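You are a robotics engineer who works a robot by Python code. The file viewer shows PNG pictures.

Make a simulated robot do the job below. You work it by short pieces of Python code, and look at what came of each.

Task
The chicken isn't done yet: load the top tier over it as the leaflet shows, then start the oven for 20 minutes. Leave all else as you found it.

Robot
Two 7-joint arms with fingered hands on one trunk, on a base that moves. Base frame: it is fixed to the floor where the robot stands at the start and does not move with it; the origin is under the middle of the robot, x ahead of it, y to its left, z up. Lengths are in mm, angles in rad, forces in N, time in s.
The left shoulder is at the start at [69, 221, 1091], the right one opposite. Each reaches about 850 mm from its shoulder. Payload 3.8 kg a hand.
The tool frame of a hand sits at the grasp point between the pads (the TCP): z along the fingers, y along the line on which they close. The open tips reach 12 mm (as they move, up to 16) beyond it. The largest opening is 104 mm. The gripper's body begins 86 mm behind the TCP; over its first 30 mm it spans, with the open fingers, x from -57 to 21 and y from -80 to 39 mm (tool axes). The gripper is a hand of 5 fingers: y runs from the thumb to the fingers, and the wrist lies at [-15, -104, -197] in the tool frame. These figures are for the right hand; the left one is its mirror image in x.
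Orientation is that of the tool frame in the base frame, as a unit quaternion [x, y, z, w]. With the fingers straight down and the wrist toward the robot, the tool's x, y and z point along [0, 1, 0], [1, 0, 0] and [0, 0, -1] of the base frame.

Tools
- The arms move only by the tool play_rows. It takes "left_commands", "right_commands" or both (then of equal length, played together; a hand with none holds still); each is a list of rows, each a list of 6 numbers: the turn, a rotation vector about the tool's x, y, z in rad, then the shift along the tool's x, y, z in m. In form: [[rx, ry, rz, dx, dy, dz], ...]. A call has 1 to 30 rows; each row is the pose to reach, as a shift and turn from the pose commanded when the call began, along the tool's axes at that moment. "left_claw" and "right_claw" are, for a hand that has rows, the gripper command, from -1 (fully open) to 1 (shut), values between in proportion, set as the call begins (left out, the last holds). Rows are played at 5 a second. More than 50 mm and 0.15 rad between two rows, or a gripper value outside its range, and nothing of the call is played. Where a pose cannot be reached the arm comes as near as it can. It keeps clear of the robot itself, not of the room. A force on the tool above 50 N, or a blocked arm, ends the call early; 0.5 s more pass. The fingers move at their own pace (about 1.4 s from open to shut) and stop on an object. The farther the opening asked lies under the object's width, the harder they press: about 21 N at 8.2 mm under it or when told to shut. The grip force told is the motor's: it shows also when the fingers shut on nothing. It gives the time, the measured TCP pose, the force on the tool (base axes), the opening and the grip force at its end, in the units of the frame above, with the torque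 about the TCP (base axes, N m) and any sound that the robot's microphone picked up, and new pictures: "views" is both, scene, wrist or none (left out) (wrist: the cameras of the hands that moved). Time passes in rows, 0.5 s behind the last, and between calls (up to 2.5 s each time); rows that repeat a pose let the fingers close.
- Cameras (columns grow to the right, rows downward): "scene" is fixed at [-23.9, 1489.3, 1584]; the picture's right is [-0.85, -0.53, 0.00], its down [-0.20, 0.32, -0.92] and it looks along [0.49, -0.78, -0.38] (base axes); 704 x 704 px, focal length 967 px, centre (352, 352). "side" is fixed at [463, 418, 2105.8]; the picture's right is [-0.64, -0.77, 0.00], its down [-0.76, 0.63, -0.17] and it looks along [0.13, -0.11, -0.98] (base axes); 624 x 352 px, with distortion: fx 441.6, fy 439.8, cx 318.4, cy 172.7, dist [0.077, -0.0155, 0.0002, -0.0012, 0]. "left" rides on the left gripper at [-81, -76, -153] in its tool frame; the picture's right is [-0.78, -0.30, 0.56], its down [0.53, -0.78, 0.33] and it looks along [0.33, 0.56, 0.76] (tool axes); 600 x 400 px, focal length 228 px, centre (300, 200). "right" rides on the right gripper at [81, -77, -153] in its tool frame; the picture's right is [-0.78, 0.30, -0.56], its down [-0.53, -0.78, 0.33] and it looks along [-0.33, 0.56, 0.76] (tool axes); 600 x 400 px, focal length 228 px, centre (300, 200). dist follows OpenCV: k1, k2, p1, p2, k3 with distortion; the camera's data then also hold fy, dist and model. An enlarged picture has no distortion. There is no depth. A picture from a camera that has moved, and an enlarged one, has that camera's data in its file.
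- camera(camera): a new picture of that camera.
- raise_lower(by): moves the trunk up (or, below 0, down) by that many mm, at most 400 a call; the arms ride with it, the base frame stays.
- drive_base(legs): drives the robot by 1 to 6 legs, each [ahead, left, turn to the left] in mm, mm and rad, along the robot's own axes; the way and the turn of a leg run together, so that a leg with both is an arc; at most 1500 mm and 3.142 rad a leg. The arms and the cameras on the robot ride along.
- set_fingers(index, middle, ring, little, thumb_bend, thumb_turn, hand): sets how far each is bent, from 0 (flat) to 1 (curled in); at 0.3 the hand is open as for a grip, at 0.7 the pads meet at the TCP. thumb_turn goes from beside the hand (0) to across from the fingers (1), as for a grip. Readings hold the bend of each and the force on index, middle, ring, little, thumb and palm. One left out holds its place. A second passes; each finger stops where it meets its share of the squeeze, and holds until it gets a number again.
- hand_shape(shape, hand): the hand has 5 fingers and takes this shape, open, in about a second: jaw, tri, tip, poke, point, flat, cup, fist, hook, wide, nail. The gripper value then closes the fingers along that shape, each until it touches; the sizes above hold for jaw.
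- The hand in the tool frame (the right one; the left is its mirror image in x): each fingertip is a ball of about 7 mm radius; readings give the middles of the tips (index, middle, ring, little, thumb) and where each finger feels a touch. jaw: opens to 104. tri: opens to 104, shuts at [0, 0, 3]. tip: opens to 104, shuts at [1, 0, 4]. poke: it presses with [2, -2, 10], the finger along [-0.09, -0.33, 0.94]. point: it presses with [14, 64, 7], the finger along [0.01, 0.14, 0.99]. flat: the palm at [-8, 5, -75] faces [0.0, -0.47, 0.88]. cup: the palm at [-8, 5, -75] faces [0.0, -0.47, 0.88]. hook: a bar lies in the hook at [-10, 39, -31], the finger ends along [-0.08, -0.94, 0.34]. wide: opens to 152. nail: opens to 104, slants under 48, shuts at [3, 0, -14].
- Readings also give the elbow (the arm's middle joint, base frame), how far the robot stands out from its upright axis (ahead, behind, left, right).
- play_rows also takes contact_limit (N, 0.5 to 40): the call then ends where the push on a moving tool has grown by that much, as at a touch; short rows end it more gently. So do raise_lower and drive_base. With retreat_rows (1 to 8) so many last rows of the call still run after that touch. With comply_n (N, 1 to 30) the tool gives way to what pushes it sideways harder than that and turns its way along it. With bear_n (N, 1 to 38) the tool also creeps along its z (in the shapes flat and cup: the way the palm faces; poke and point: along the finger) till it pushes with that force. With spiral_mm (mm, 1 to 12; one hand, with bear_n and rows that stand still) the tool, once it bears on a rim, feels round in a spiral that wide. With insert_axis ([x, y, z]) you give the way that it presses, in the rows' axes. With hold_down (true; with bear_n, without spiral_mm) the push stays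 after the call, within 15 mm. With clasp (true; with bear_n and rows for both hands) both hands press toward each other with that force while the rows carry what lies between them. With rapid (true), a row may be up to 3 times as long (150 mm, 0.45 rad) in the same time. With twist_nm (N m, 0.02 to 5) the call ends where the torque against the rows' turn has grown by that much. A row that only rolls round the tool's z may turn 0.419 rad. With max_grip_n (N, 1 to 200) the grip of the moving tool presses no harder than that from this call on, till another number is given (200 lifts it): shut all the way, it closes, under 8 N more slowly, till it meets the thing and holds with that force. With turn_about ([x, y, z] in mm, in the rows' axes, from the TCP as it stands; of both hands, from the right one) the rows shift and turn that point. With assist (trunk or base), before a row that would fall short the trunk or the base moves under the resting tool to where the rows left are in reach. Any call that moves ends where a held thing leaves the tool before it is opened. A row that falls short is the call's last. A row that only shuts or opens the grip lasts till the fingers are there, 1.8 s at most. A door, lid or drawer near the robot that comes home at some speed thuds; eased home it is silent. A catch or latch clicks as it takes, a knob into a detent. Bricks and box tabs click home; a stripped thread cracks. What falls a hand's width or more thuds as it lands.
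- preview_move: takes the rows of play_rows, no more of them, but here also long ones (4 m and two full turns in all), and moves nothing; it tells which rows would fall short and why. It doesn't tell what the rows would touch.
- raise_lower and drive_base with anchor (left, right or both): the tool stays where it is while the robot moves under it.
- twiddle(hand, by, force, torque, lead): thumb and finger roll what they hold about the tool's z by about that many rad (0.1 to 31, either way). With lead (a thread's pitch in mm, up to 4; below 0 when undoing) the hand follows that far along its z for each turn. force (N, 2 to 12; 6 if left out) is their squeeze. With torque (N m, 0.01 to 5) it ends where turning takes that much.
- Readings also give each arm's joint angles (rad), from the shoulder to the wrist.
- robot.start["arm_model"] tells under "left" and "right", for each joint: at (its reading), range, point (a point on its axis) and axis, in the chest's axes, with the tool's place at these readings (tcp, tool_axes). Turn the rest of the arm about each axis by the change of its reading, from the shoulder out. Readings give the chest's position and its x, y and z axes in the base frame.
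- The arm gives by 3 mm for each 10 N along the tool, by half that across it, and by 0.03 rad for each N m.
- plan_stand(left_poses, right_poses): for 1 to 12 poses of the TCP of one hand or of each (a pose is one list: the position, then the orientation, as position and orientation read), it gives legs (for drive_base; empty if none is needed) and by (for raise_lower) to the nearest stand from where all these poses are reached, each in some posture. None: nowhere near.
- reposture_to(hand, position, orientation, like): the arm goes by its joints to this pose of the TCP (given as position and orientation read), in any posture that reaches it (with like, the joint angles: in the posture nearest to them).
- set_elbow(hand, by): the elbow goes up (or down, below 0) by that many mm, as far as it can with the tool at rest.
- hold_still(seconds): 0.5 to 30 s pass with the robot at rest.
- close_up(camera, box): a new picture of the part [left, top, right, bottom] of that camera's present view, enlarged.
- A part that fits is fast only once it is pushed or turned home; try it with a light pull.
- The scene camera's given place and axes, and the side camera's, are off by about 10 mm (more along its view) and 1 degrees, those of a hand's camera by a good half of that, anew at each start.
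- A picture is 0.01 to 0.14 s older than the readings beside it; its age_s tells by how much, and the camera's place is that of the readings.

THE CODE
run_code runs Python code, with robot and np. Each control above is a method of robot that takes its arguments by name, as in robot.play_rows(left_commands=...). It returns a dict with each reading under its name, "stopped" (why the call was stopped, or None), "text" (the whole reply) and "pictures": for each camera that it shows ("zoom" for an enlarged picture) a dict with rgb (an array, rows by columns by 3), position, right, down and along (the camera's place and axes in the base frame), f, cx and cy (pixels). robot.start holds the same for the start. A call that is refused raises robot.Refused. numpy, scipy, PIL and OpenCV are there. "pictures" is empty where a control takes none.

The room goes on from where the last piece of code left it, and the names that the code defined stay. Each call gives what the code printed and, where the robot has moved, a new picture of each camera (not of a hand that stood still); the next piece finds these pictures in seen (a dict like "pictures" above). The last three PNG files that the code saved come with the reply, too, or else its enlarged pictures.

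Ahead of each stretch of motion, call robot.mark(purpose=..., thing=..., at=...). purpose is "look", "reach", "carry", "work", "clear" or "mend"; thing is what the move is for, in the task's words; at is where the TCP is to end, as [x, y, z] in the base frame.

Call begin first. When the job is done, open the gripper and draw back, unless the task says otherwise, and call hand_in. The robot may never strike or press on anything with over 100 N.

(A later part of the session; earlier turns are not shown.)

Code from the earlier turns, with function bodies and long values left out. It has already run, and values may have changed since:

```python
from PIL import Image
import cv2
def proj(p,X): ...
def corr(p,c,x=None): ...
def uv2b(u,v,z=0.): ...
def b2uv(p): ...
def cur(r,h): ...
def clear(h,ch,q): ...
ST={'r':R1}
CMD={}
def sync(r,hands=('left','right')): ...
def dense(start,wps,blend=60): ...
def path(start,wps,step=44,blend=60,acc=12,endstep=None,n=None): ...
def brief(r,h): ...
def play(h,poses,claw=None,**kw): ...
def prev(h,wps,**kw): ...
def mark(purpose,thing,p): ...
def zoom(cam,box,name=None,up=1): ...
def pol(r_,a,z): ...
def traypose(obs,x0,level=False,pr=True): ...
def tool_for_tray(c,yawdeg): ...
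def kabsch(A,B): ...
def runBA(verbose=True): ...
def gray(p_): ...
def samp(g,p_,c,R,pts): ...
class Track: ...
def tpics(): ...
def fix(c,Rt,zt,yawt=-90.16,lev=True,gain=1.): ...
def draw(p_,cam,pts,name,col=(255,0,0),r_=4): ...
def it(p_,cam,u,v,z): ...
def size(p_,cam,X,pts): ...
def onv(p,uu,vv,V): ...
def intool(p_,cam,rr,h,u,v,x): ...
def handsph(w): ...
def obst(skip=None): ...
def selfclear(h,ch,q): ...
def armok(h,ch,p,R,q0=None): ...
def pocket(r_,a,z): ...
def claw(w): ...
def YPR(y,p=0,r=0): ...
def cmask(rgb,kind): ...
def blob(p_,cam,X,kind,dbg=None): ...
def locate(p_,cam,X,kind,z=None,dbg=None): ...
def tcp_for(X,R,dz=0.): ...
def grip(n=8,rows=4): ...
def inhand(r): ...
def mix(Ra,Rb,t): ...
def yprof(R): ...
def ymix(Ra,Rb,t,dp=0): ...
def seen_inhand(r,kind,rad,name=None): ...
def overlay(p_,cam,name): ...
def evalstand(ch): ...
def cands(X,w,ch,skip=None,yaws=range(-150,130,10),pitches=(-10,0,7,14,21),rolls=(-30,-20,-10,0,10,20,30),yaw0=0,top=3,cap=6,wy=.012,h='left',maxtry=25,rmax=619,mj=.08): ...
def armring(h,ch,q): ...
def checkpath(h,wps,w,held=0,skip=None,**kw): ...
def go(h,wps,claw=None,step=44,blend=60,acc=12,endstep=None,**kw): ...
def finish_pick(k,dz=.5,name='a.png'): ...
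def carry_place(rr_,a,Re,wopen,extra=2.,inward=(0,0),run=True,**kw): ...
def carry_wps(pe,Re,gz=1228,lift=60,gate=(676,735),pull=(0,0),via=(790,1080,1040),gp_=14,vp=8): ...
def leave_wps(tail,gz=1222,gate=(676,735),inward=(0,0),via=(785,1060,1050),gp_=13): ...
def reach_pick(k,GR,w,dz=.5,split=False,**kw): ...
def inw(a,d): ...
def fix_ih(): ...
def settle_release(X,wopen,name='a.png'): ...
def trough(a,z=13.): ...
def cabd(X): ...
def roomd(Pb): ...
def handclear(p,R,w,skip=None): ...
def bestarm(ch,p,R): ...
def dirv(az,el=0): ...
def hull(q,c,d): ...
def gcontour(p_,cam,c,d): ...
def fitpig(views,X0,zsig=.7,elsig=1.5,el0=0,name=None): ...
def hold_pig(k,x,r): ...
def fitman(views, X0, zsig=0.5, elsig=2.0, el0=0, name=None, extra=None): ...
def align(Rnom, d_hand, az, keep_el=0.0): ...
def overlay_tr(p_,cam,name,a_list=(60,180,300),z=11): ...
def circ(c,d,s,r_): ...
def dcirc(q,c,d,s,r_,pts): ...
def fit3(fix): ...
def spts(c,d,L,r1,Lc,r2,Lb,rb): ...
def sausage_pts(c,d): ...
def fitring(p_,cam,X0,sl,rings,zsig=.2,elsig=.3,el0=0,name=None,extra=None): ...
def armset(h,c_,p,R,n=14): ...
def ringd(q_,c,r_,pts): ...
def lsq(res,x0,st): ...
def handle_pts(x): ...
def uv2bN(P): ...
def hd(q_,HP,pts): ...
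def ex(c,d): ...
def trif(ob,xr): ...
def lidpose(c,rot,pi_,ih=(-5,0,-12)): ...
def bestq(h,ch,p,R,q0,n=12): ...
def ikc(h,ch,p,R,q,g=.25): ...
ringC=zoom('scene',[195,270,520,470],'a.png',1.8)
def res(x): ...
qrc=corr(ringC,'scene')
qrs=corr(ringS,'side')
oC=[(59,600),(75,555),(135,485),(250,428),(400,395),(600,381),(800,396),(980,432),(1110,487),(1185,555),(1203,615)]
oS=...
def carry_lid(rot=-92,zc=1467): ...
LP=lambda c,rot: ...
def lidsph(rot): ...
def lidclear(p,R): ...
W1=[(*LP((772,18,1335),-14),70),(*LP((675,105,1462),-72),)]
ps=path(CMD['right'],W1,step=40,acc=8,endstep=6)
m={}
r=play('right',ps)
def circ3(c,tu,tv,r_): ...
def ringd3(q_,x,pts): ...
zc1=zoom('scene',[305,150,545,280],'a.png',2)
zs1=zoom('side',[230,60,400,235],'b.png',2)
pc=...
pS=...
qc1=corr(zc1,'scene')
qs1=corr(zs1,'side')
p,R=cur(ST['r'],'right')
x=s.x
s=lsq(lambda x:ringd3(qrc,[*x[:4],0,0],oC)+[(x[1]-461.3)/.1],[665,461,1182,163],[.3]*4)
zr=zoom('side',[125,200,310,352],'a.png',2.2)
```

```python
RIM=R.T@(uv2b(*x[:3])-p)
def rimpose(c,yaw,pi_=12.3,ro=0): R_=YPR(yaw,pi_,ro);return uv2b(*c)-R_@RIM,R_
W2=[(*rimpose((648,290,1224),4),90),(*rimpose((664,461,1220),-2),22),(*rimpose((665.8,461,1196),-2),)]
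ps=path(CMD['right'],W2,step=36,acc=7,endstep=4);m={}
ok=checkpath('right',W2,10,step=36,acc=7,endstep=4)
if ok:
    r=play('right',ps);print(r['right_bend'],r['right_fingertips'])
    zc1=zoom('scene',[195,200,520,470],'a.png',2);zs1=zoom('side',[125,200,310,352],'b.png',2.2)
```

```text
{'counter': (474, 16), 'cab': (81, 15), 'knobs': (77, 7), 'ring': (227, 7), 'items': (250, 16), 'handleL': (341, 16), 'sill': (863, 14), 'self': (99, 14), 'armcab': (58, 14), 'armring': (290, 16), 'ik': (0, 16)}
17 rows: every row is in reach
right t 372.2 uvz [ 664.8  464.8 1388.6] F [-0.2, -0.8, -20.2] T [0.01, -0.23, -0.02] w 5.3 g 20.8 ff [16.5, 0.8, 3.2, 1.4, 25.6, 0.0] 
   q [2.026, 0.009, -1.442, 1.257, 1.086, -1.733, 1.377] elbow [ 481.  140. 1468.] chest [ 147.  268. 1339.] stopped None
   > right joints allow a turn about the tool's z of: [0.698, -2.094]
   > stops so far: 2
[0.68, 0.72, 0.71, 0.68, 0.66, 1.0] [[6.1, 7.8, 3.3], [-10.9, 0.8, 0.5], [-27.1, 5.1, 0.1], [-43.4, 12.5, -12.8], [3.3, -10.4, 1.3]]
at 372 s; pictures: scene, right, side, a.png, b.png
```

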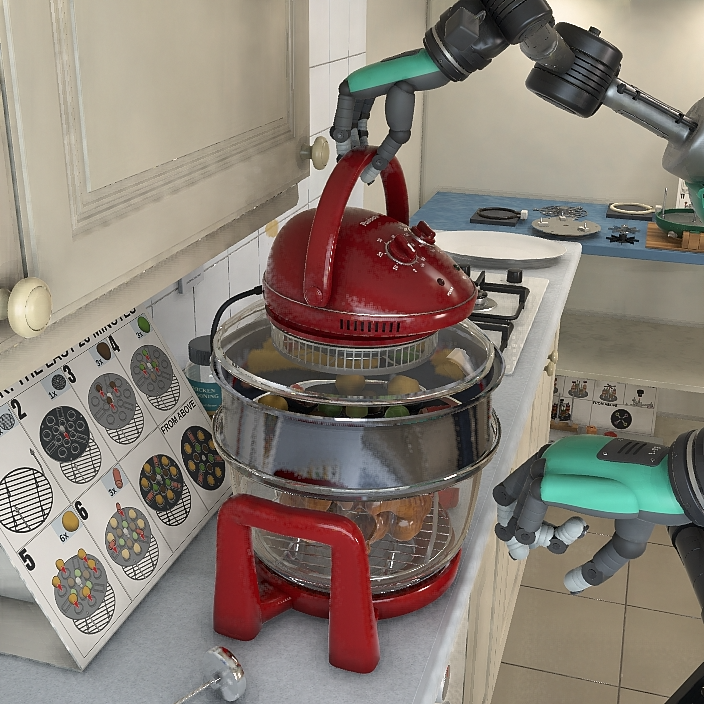

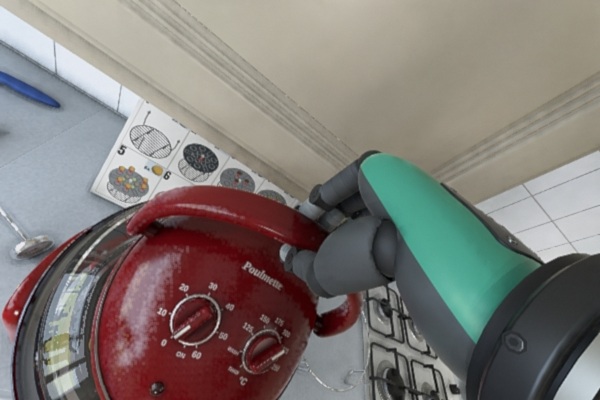

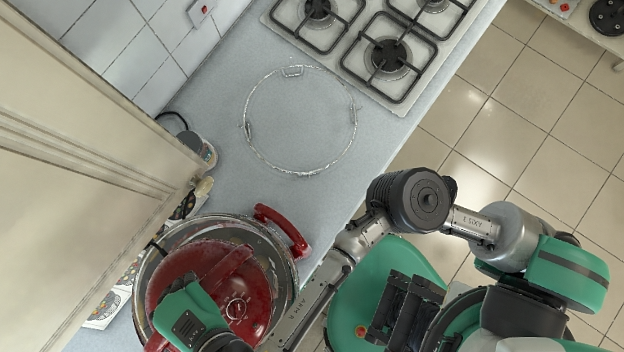

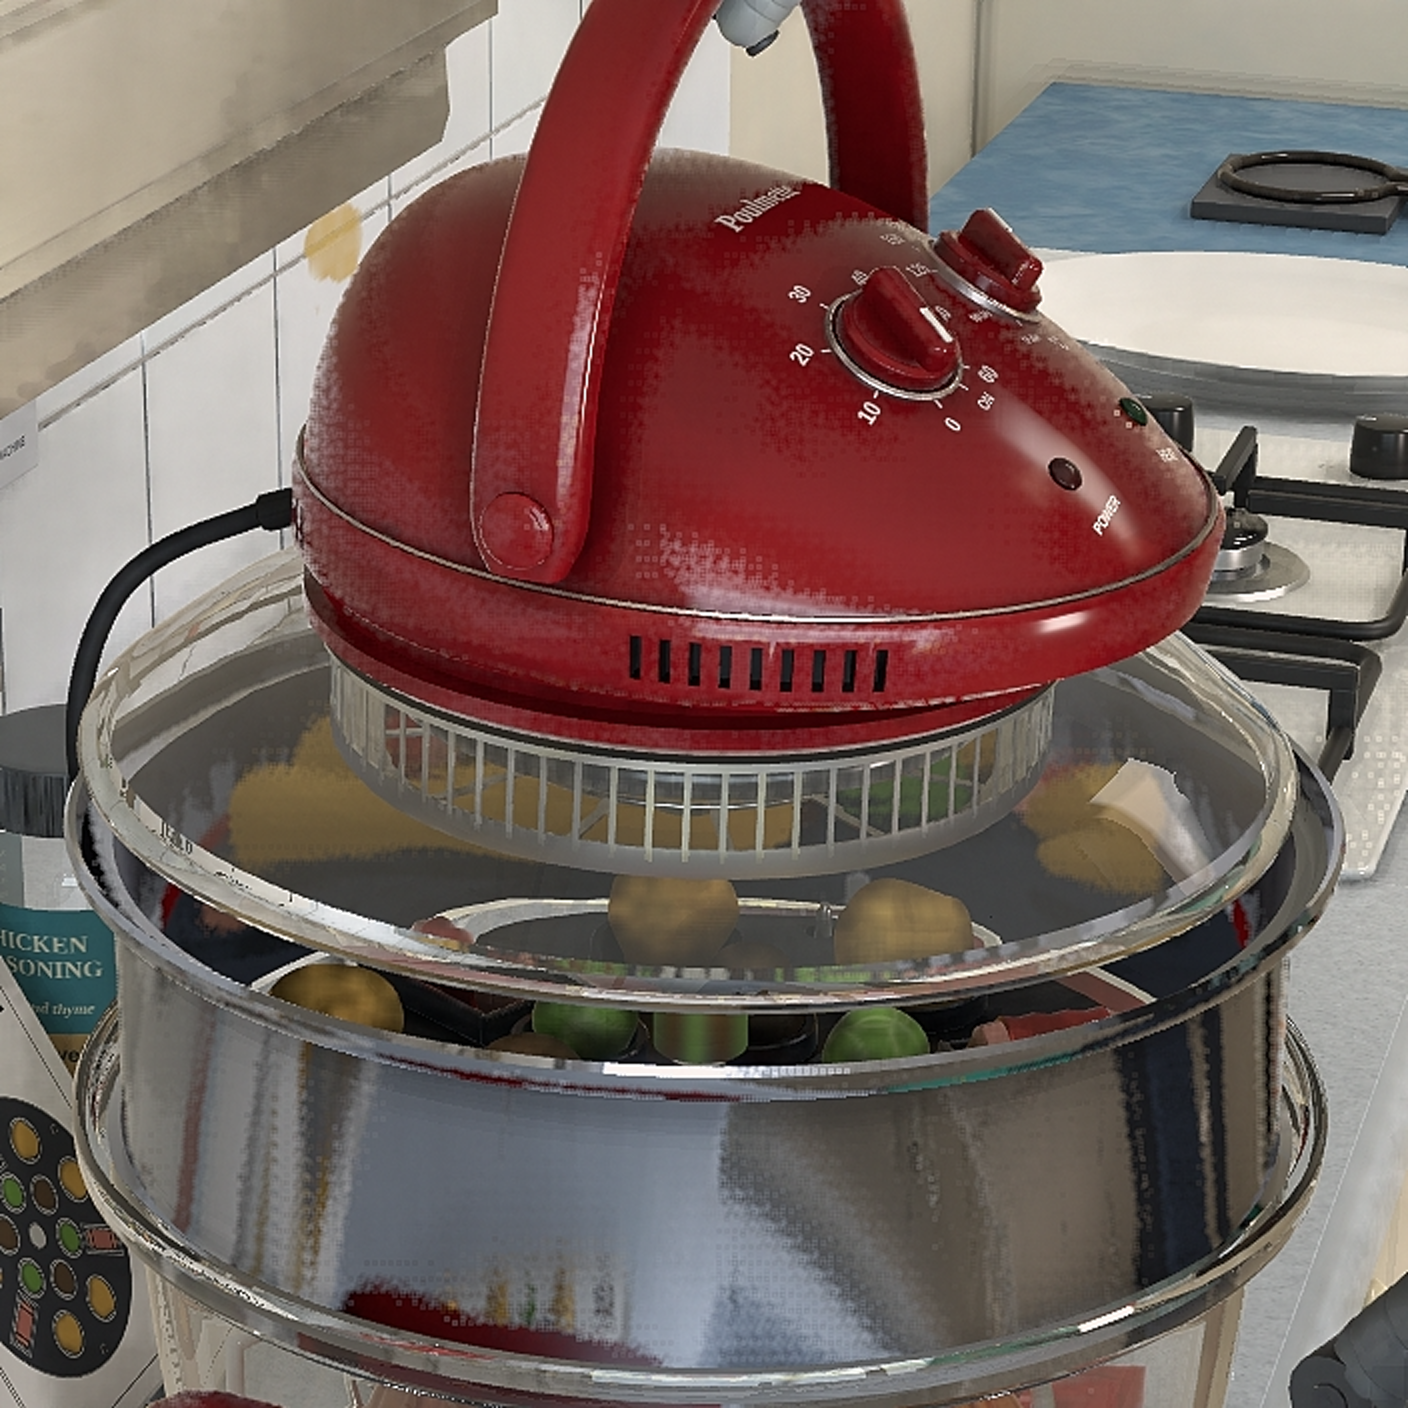

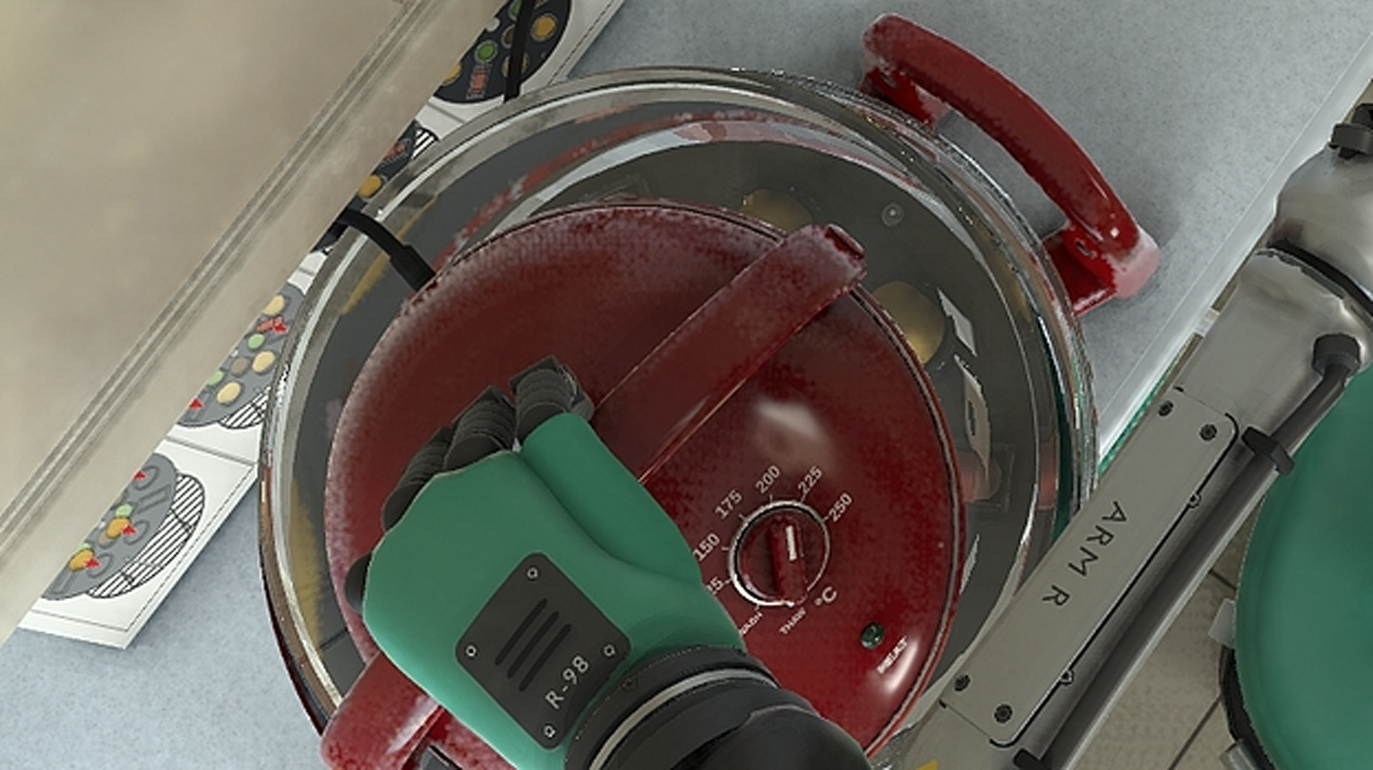

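```python
ringC2=zoom('scene',[195,270,520,470],'a.png',1.8);ringL2=zoom('left',[310,0,570,170],'b.png',1.8)
A_=ringC['rgb'].astype(int);B_=ringC2['rgb'].astype(int);g=lambda x:x.mean(2)
Image.fromarray(np.dstack([g(A_),g(B_),g(B_)]).astype(np.uint8)).save('c.png');print(r['text'][:900])
```

```text
time_s: 372.2
left_position: [176.2, 909.1, 1198.5]
left_orientation: [0.725, 0.667, 0.116, 0.128]
left_ft_force: [-0.5, 0.4, 0.7]
left_wrist_torque: [-0.01, 0.0, 0.0]
left_grip_width: 29.1
left_gripper_force: 0.1
left_shape: tri
left_bend: [0.6, 0.6, 0.95, 0.96, 0.58, 1.0]
left_finger forces: [0.0, 0.0, 0.1, 0.0, 0.0, 0.1]
left_fingertips: [[-8.3, 21.1, 4.6], [8.3, 20.8, 4.0], [25.0, -6.8, -55.0], [36.0, -7.7, -61.7], [0.1, -21.7, 3.2]]
left_joint angles: [1.391, 2.063, -1.431, 1.833, 2.505, -0.904, -1.117]
left_elbow: [-219.2, 701.3, 1363.2]
right_position: [517.4, 624.8, 1388.6]
right_orientation: [0.616, 0.78, 0.084, 0.069]
right_ft_force: [-0.2, -0.8, -20.2]
right_wrist_torque: [0.01, -0.23, -0.02]
right_grip_width: 5.3
right_gripper_force: 20.8
right_shape: jaw
right_bend: [0.68, 0.72, 0.71, 0.68, 0.66, 1.0]
right_finger forces: [16.5, 0.8, 3.2, 1.4, 25.6, 0.0]
right_fingertips: [[
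at 372 s; pictures: a.png, b.png, c.png
```

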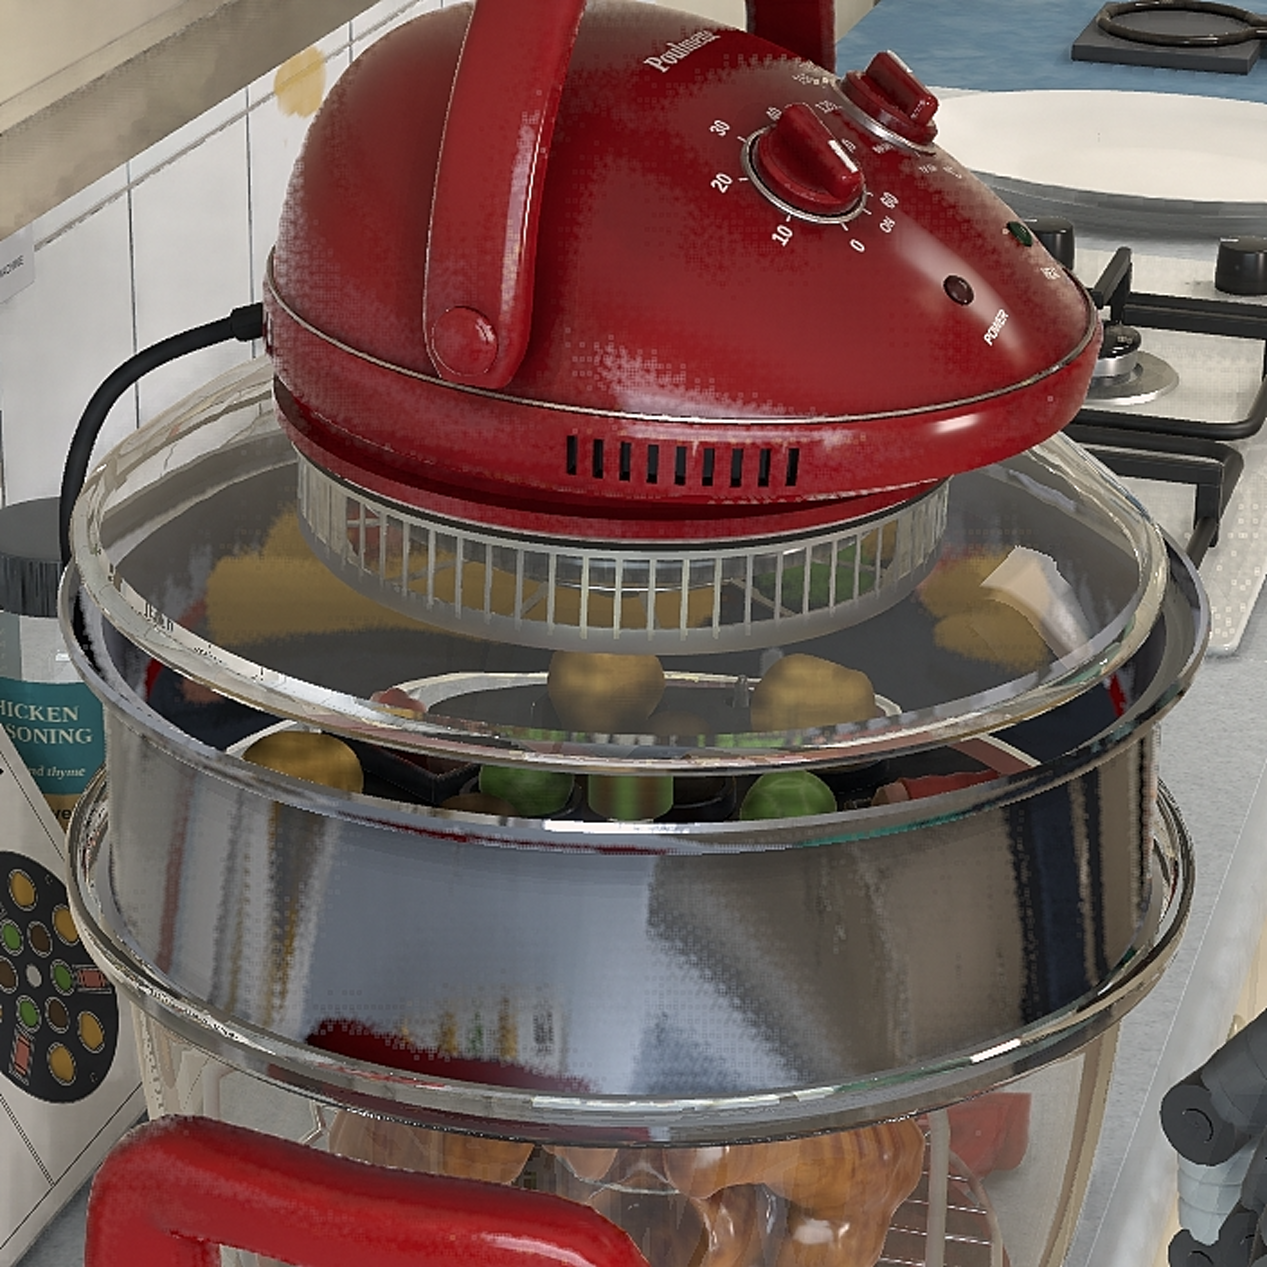

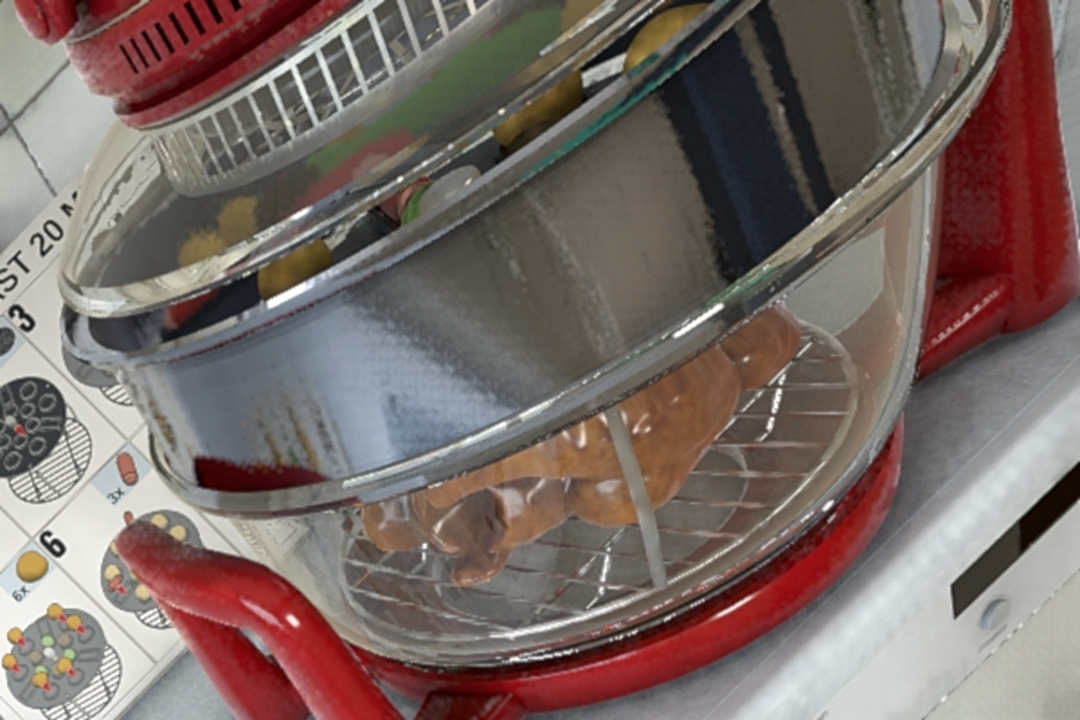

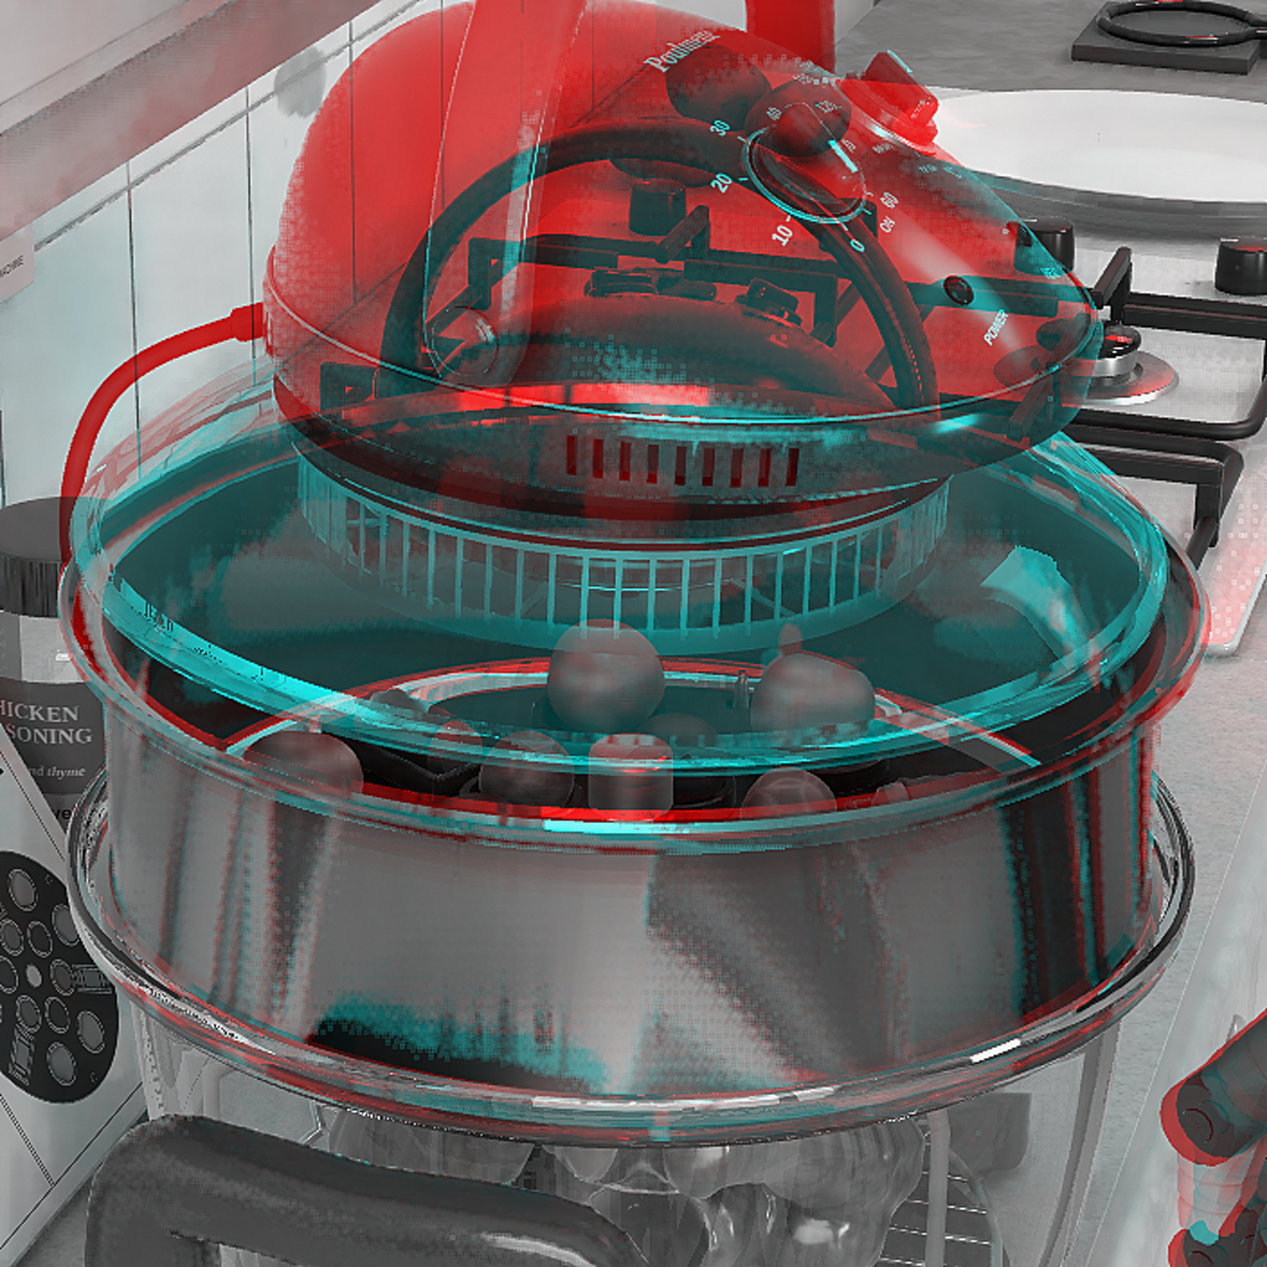

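```python
za=zoom('scene',[195,300,300,440],'a.png',1.5);zb_=zoom('scene',[410,300,520,440],'b.png',1.5);zc_=zoom('side',[135,195,265,280],'c.png',2.2)
```

```text
at 372 s; pictures: a.png, b.png, c.png
```

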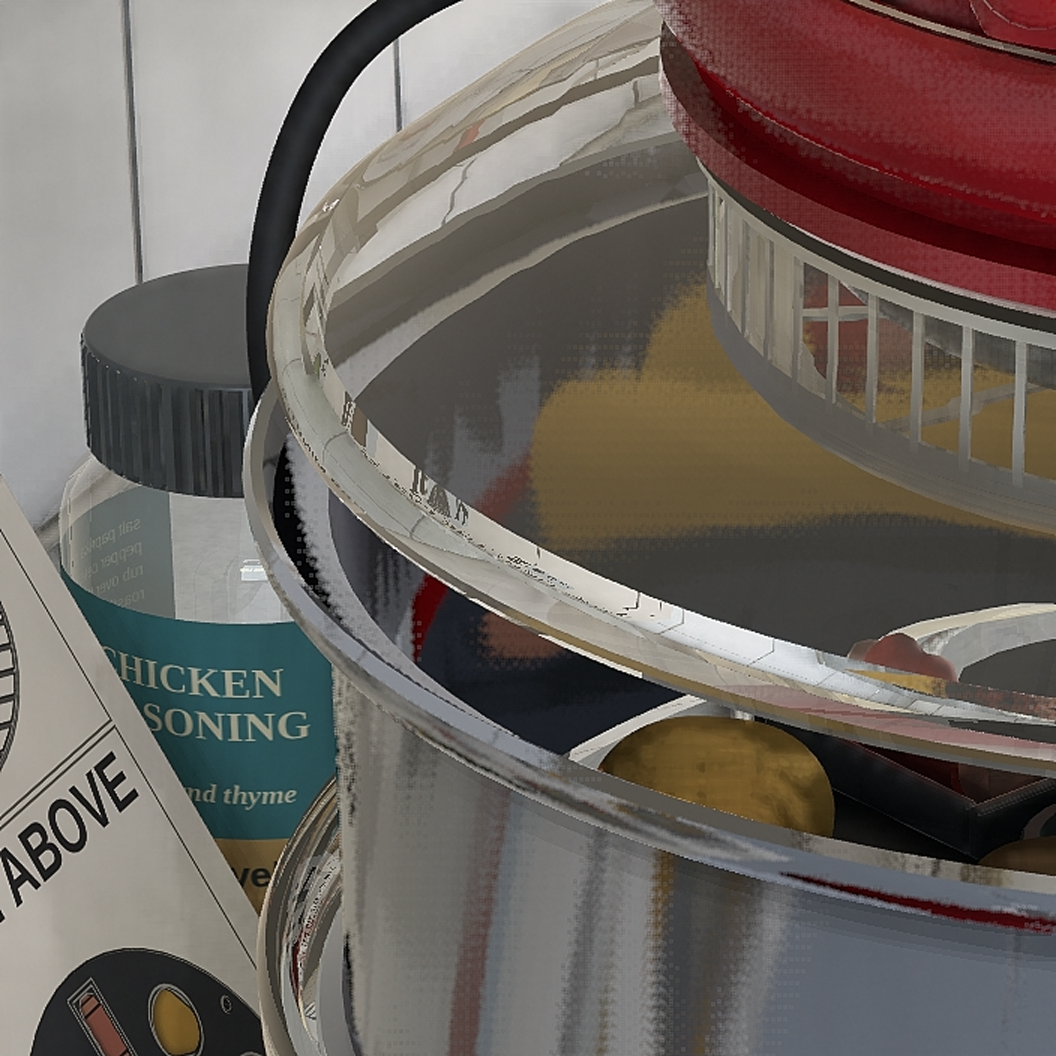

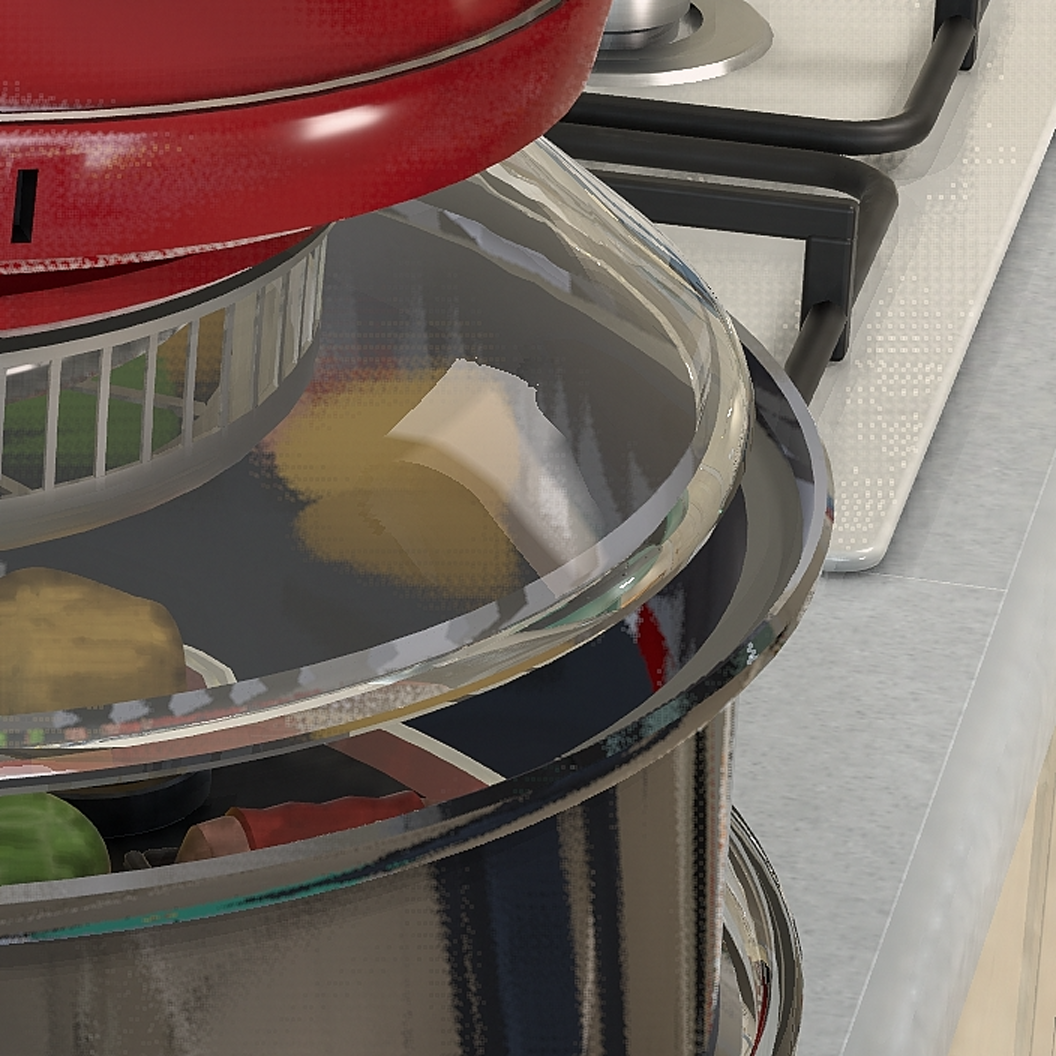

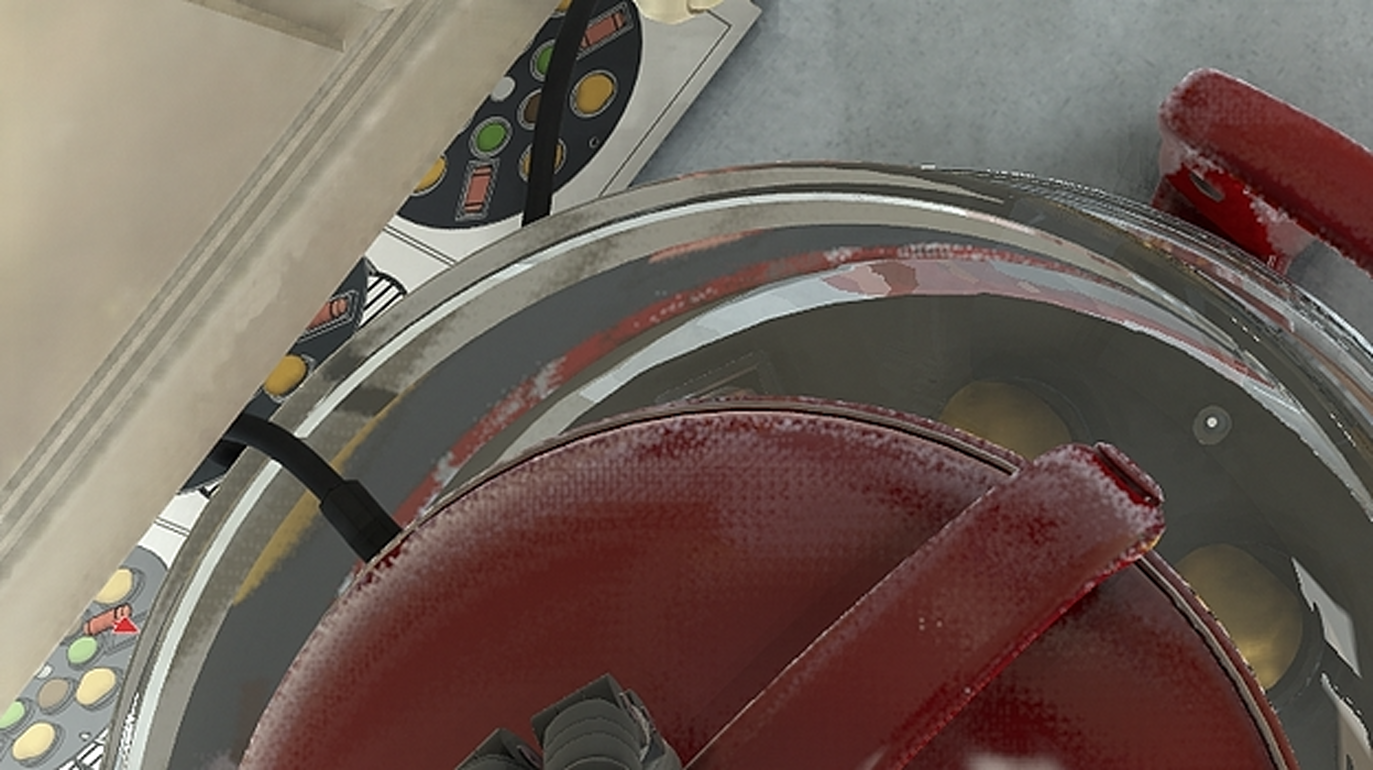

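```python
qa=corr(za,'scene');qb=corr(zb_,'scene');qc1=corr(zc1,'scene');qr2=corr(ringC2,'scene');qz=corr(zc_,'side');qs1=corr(zs1,'side')
# the same edges in both pictures, found by column scans
def crop(p_,box,k=3): return cv2.resize(p_['rgb'][box[1]:box[3],box[0]:box[2]],None,fx=k,fy=k,interpolation=cv2.INTER_CUBIC)
rows_=[np.hstack([crop(p_,b,2) for b in((30,540,200,900),(540,780,700,1140),(1090,540,1260,900))]) for p_ in(ringC,ringC2)]
Image.fromarray(np.vstack(rows_)).save('a.png')
rows_=[crop(p_,(240,30,1130,330),1.4) for p_ in(zr,zs1)];Image.fromarray(np.vstack(rows_)).save('b.png')
rows_=[crop(p_,(230,380,480,770),2.2) for p_ in(zr,zs1)];Image.fromarray(np.hstack(rows_)).save('c.png')
pc=[(77,735),(85,790),(125,850),(220,915),(350,962),(520,997),(700,1011),(880,1005),(1050,975),(1180,930),(1260,875),(1295,815),(1298,775)]
p,R=cur(ST['r'],'right');print('pred rim',b2uv(p+R@RIM).round(1),yprof(R))
s=lsq(lambda x:ringd3(qc1,x,pc)+[(x[3]-157.5)/.2,(x[1]-b2uv(p+R@RIM)[1])/3],[665,461,1195,157.5,0,0],[.3]*4+[.2]*2);print('lid',s.x.round(1),np.round(s.fun,1))
```

```text
pred rim [ 664.1  462.  1192.4] [-1.985 12.481 -0.244]
lid [ 669.6  461.5 1193.9  157.5   -1.7    0.8] [-0.2  0.6 -0.  -0.5 -0.   0.1  0.2  0.   0.2 -0.2 -0.2  0.3  0.  -0.1 -0.2]
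at 372 s; pictures: a.png, b.png, c.png
```

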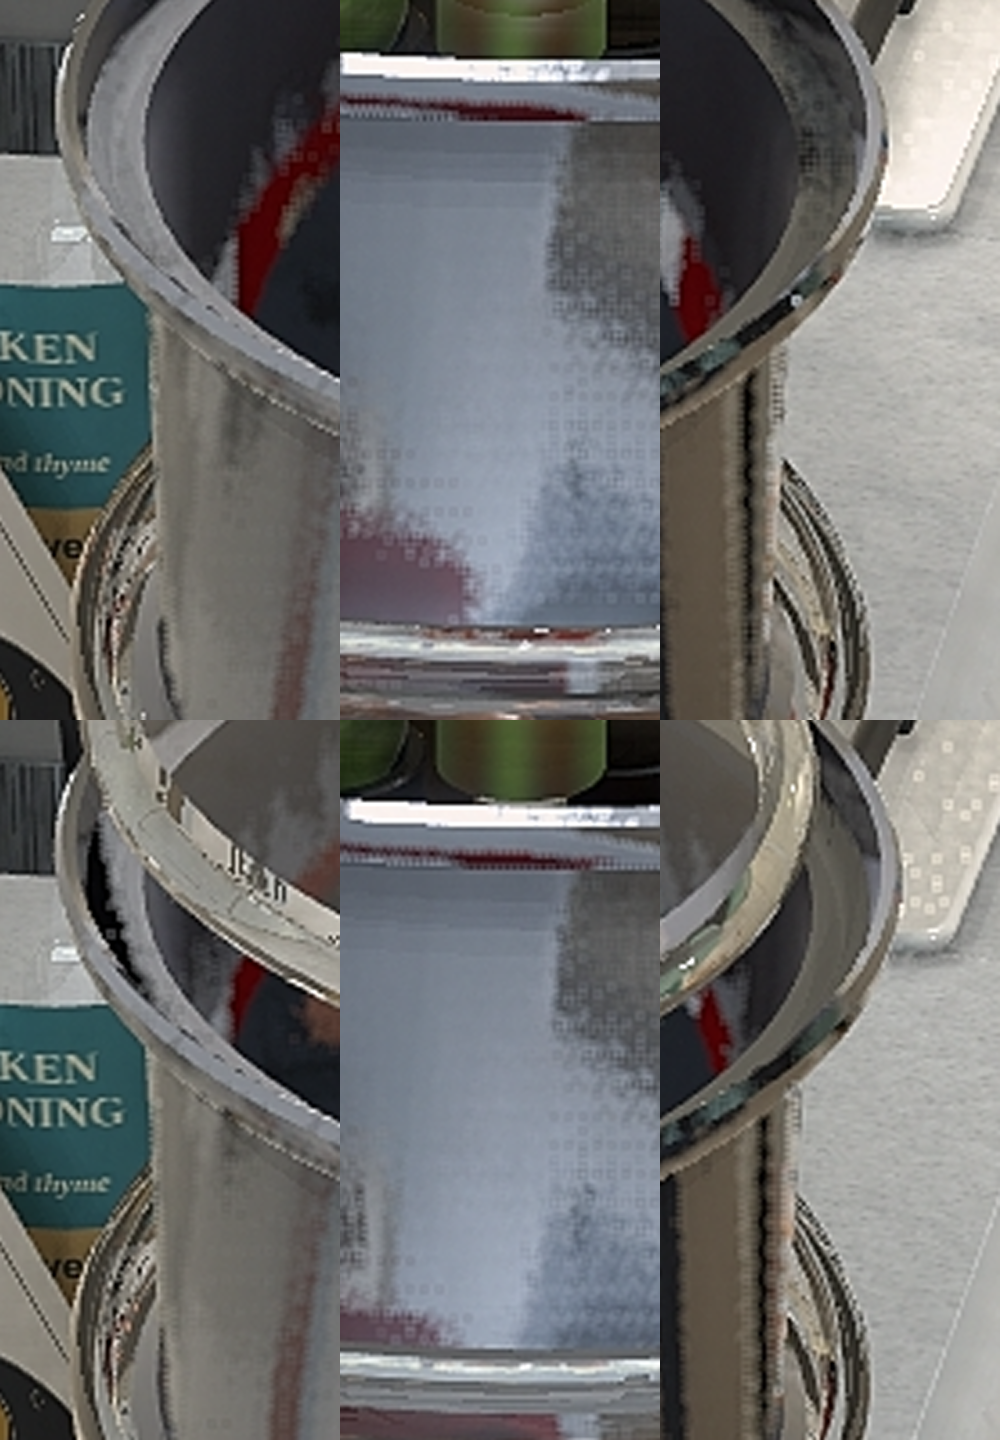

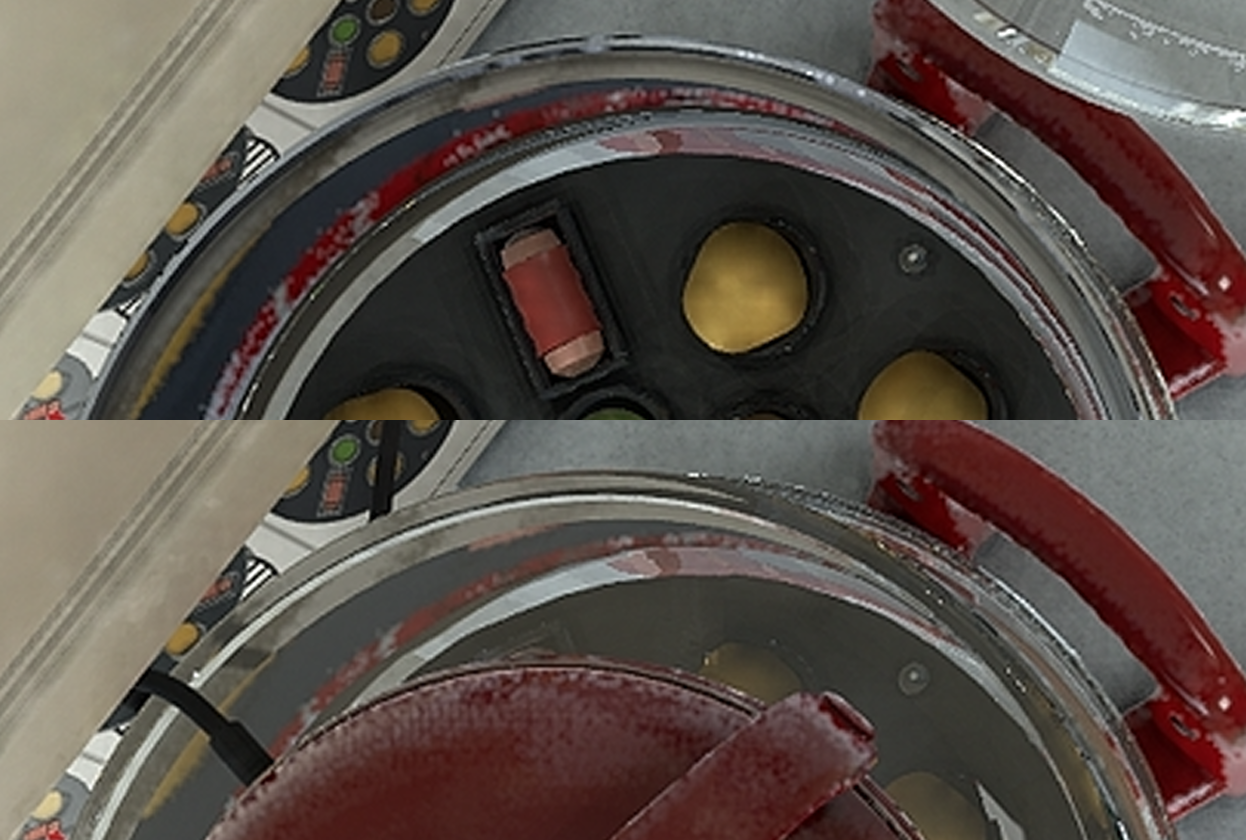

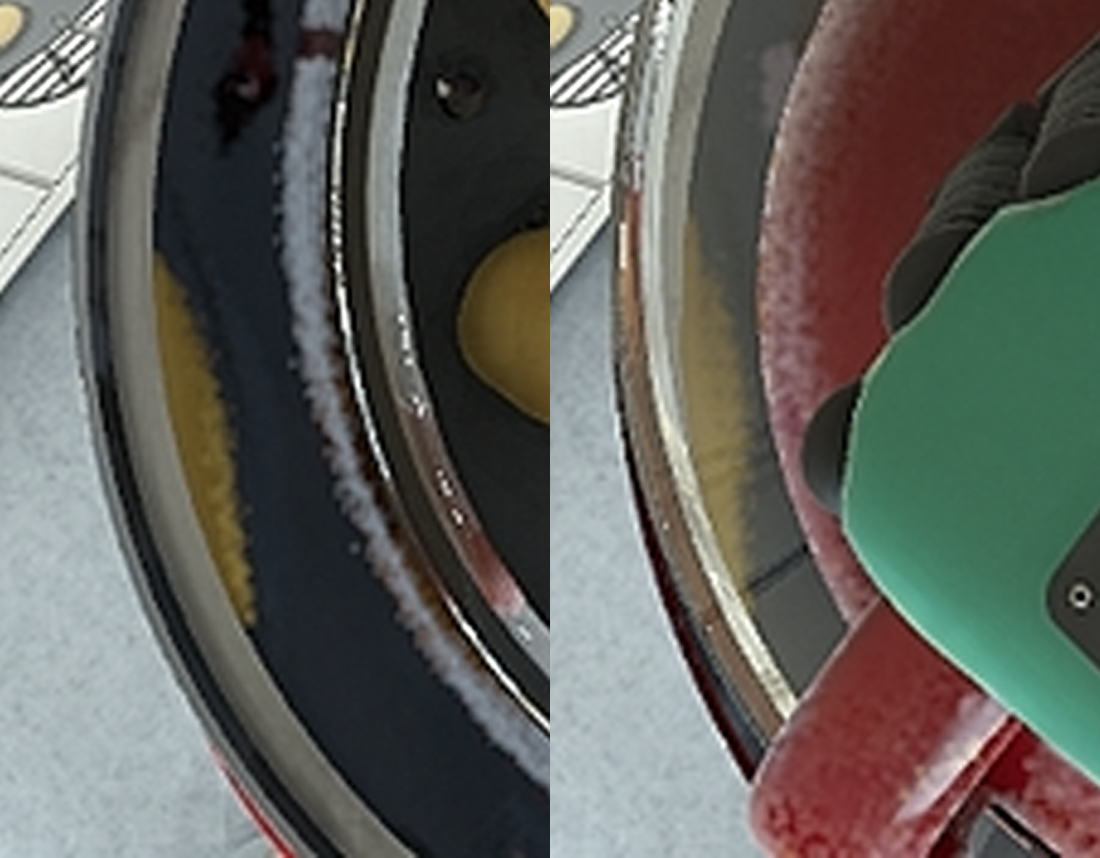

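```python
pS=[(668.6,66.4),(561,82),(454,134),(333,269),(258.5,494)]
s=lsq(lambda x:ringd3(qc1,x,pc)+ringd3(qs1,x,pS)+[(x[3]-157.5)/.2],[668,461,1195,157.5,0,0],[.3]*4+[.2]*2);print('lid',s.x.round(1),np.round(s.fun,1));xl=s.x
# ring before, with the same side picture points, to learn the side camera's bias here
pR=[(240+x/1.4,30+y/1.4) for x,y in((620,35),(450,60),(300,138),(130,345))]+[(230+75/2.2,380+250/2.2),(230+130/2.2,380+580/2.2),(230+260/2.2,380+820/2.2)]
qzr=corr(zr,'side');s=lsq(lambda x:ringd3(qzr,[x[0],x[1],1182.5,163.4,0,0],pR),[665,461],[.3]*2);print('ring before (side)',s.x.round(1),np.round(s.fun,1))
s=lsq(lambda x:ringd3(qs1,[x[0],x[1],1182.5,163.4,0,0],[(230+(x_-550)/2.2,380+y_/2.2) for x_,y_ in((655,580),(700,690),(750,785))])+ringd3(qa,[x[0],x[1],1182.5,163.4,0,0],[(270,385),(250,425),(244,470)])+ringd3(qb,[x[0],x[1],1182.5,163.4,0,0],[(745,330),(790,375),(822,430),(835,500)]),[665,461],[.3]*2);print('ring now',s.x.round(1),np.round(s.fun,1))
im=zs1['rgb'].copy()
for c_,col in(((662.9,468.5,1182.5,163.4,0,0),(0,255,0)),(xl,(0,255,255))):
    for P in proj(qs1,circ3(c_[:3],c_[4],c_[5],c_[3])): cv2.circle(im,tuple(P.round().astype(int)),1,col,-1)
Image.fromarray(im).save('a.png')
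```

```text
lid [ 669.4  460.9 1192.2  157.5   -1.4    0.3] [-1.2  0.6  0.3 -0.2  0.  -0.1 -0.1 -0.3  0.1 -0.1  0.2  0.7  0.1 -0.3 -0.8 -0.   3.3 -1.3 -0.2]
ring before (side) [667.1 460.4] [-1.1 -2.  -0.9  4.1  0.  -0.9 -1.9]
ring now [663.1 468.5] [-0.1  0.3  0.1 -0.3 -0.8 -0.7  0.3 -0.3 -0.5 -0.9]
at 372 s; pictures: a.png
```

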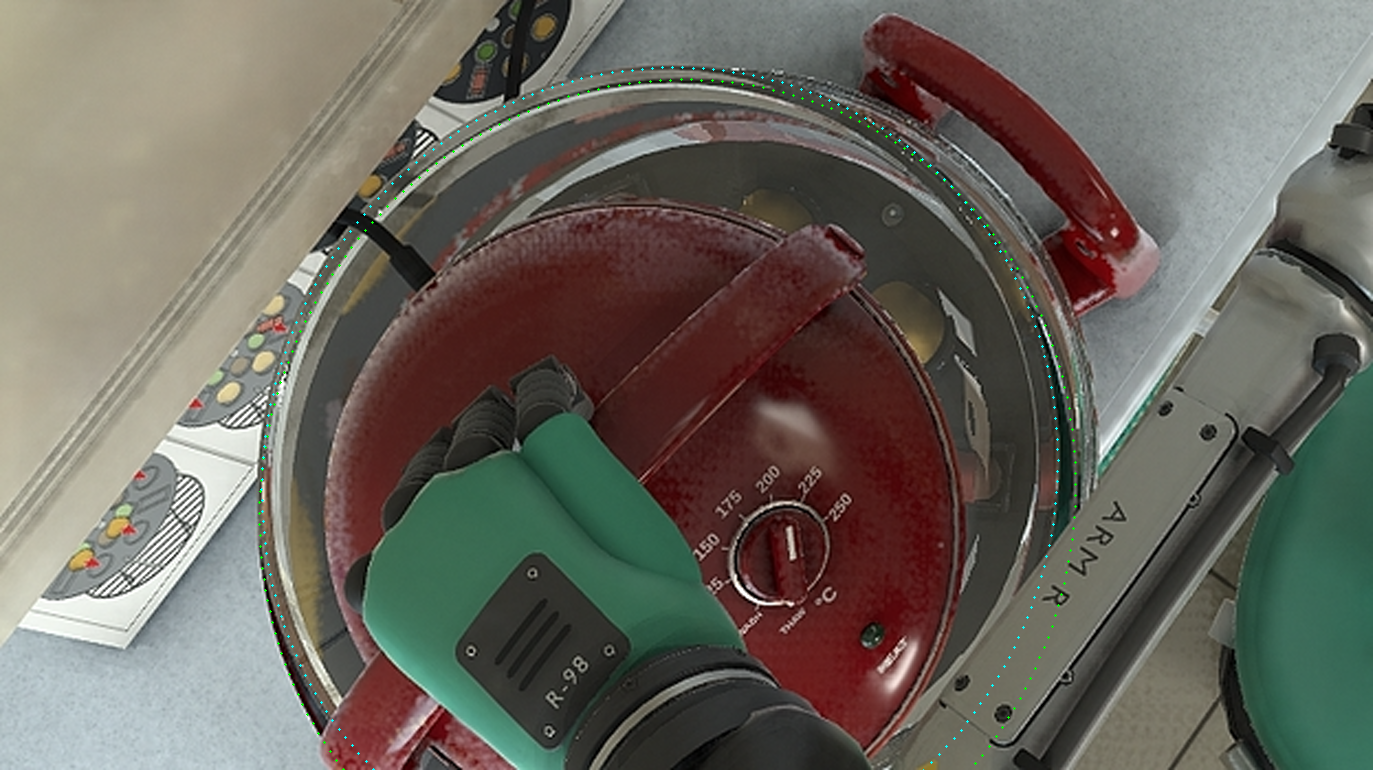

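```python
p0,R0=CMD['right'];D=[(-2,2.5,0),(-4.5,5.5,-1),(-6.2,7.2,-3),(-6.2,7.2,-6),(-6.2,7.2,-9),(-6.2,7.2,-12),(-6.2,7.2,-14.5),(-6.2,7.2,-17),(-6.2,7.2,-19),(-6.2,7.2,-21)]
print(b2uv(p0))
r=play('right',[(p0+uv2b(*d),R0) for d in D],contact_limit=8);print(r['right_fingertips'])
zc1=zoom('scene',[195,200,520,470],'a.png',2);zs1=zoom('side',[125,200,310,352],'b.png',2.2)
```

```text
[ 667.123  462.943 1392.222]
right t 374.5 uvz [ 659.6  471.4 1379.8] F [0.7, -0.6, -18.1] T [0.03, -0.07, -0.03] w 5.3 g 21.1 ff [18.0, 1.1, 4.1, 1.5, 25.8, 0.0] 
   q [2.018, -0.005, -1.449, 1.264, 1.086, -1.733, 1.4] elbow [ 477.  143. 1466.] chest [ 145.  269. 1337.] stopped stopped in row 9 (right hand): the force on the tool changed by as much as was asked; the commanded pose now lies on the row's line, as far along as the tool got
   > right joints allow a turn about the tool's z of: [0.698, -2.094]
   > stops so far: 2
   > stopped in row 9 (right hand): the force on the tool changed by as much as was asked; the commanded pose now lies on the row's line, as far along as the tool got
[[7.2, 8.0, 5.3], [-11.3, 1.4, 1.1], [-27.0, 5.8, 0.4], [-42.8, 12.6, -12.5], [1.8, -9.8, 2.2]]
at 374 s; pictures: scene, right, side, a.png, b.png
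```

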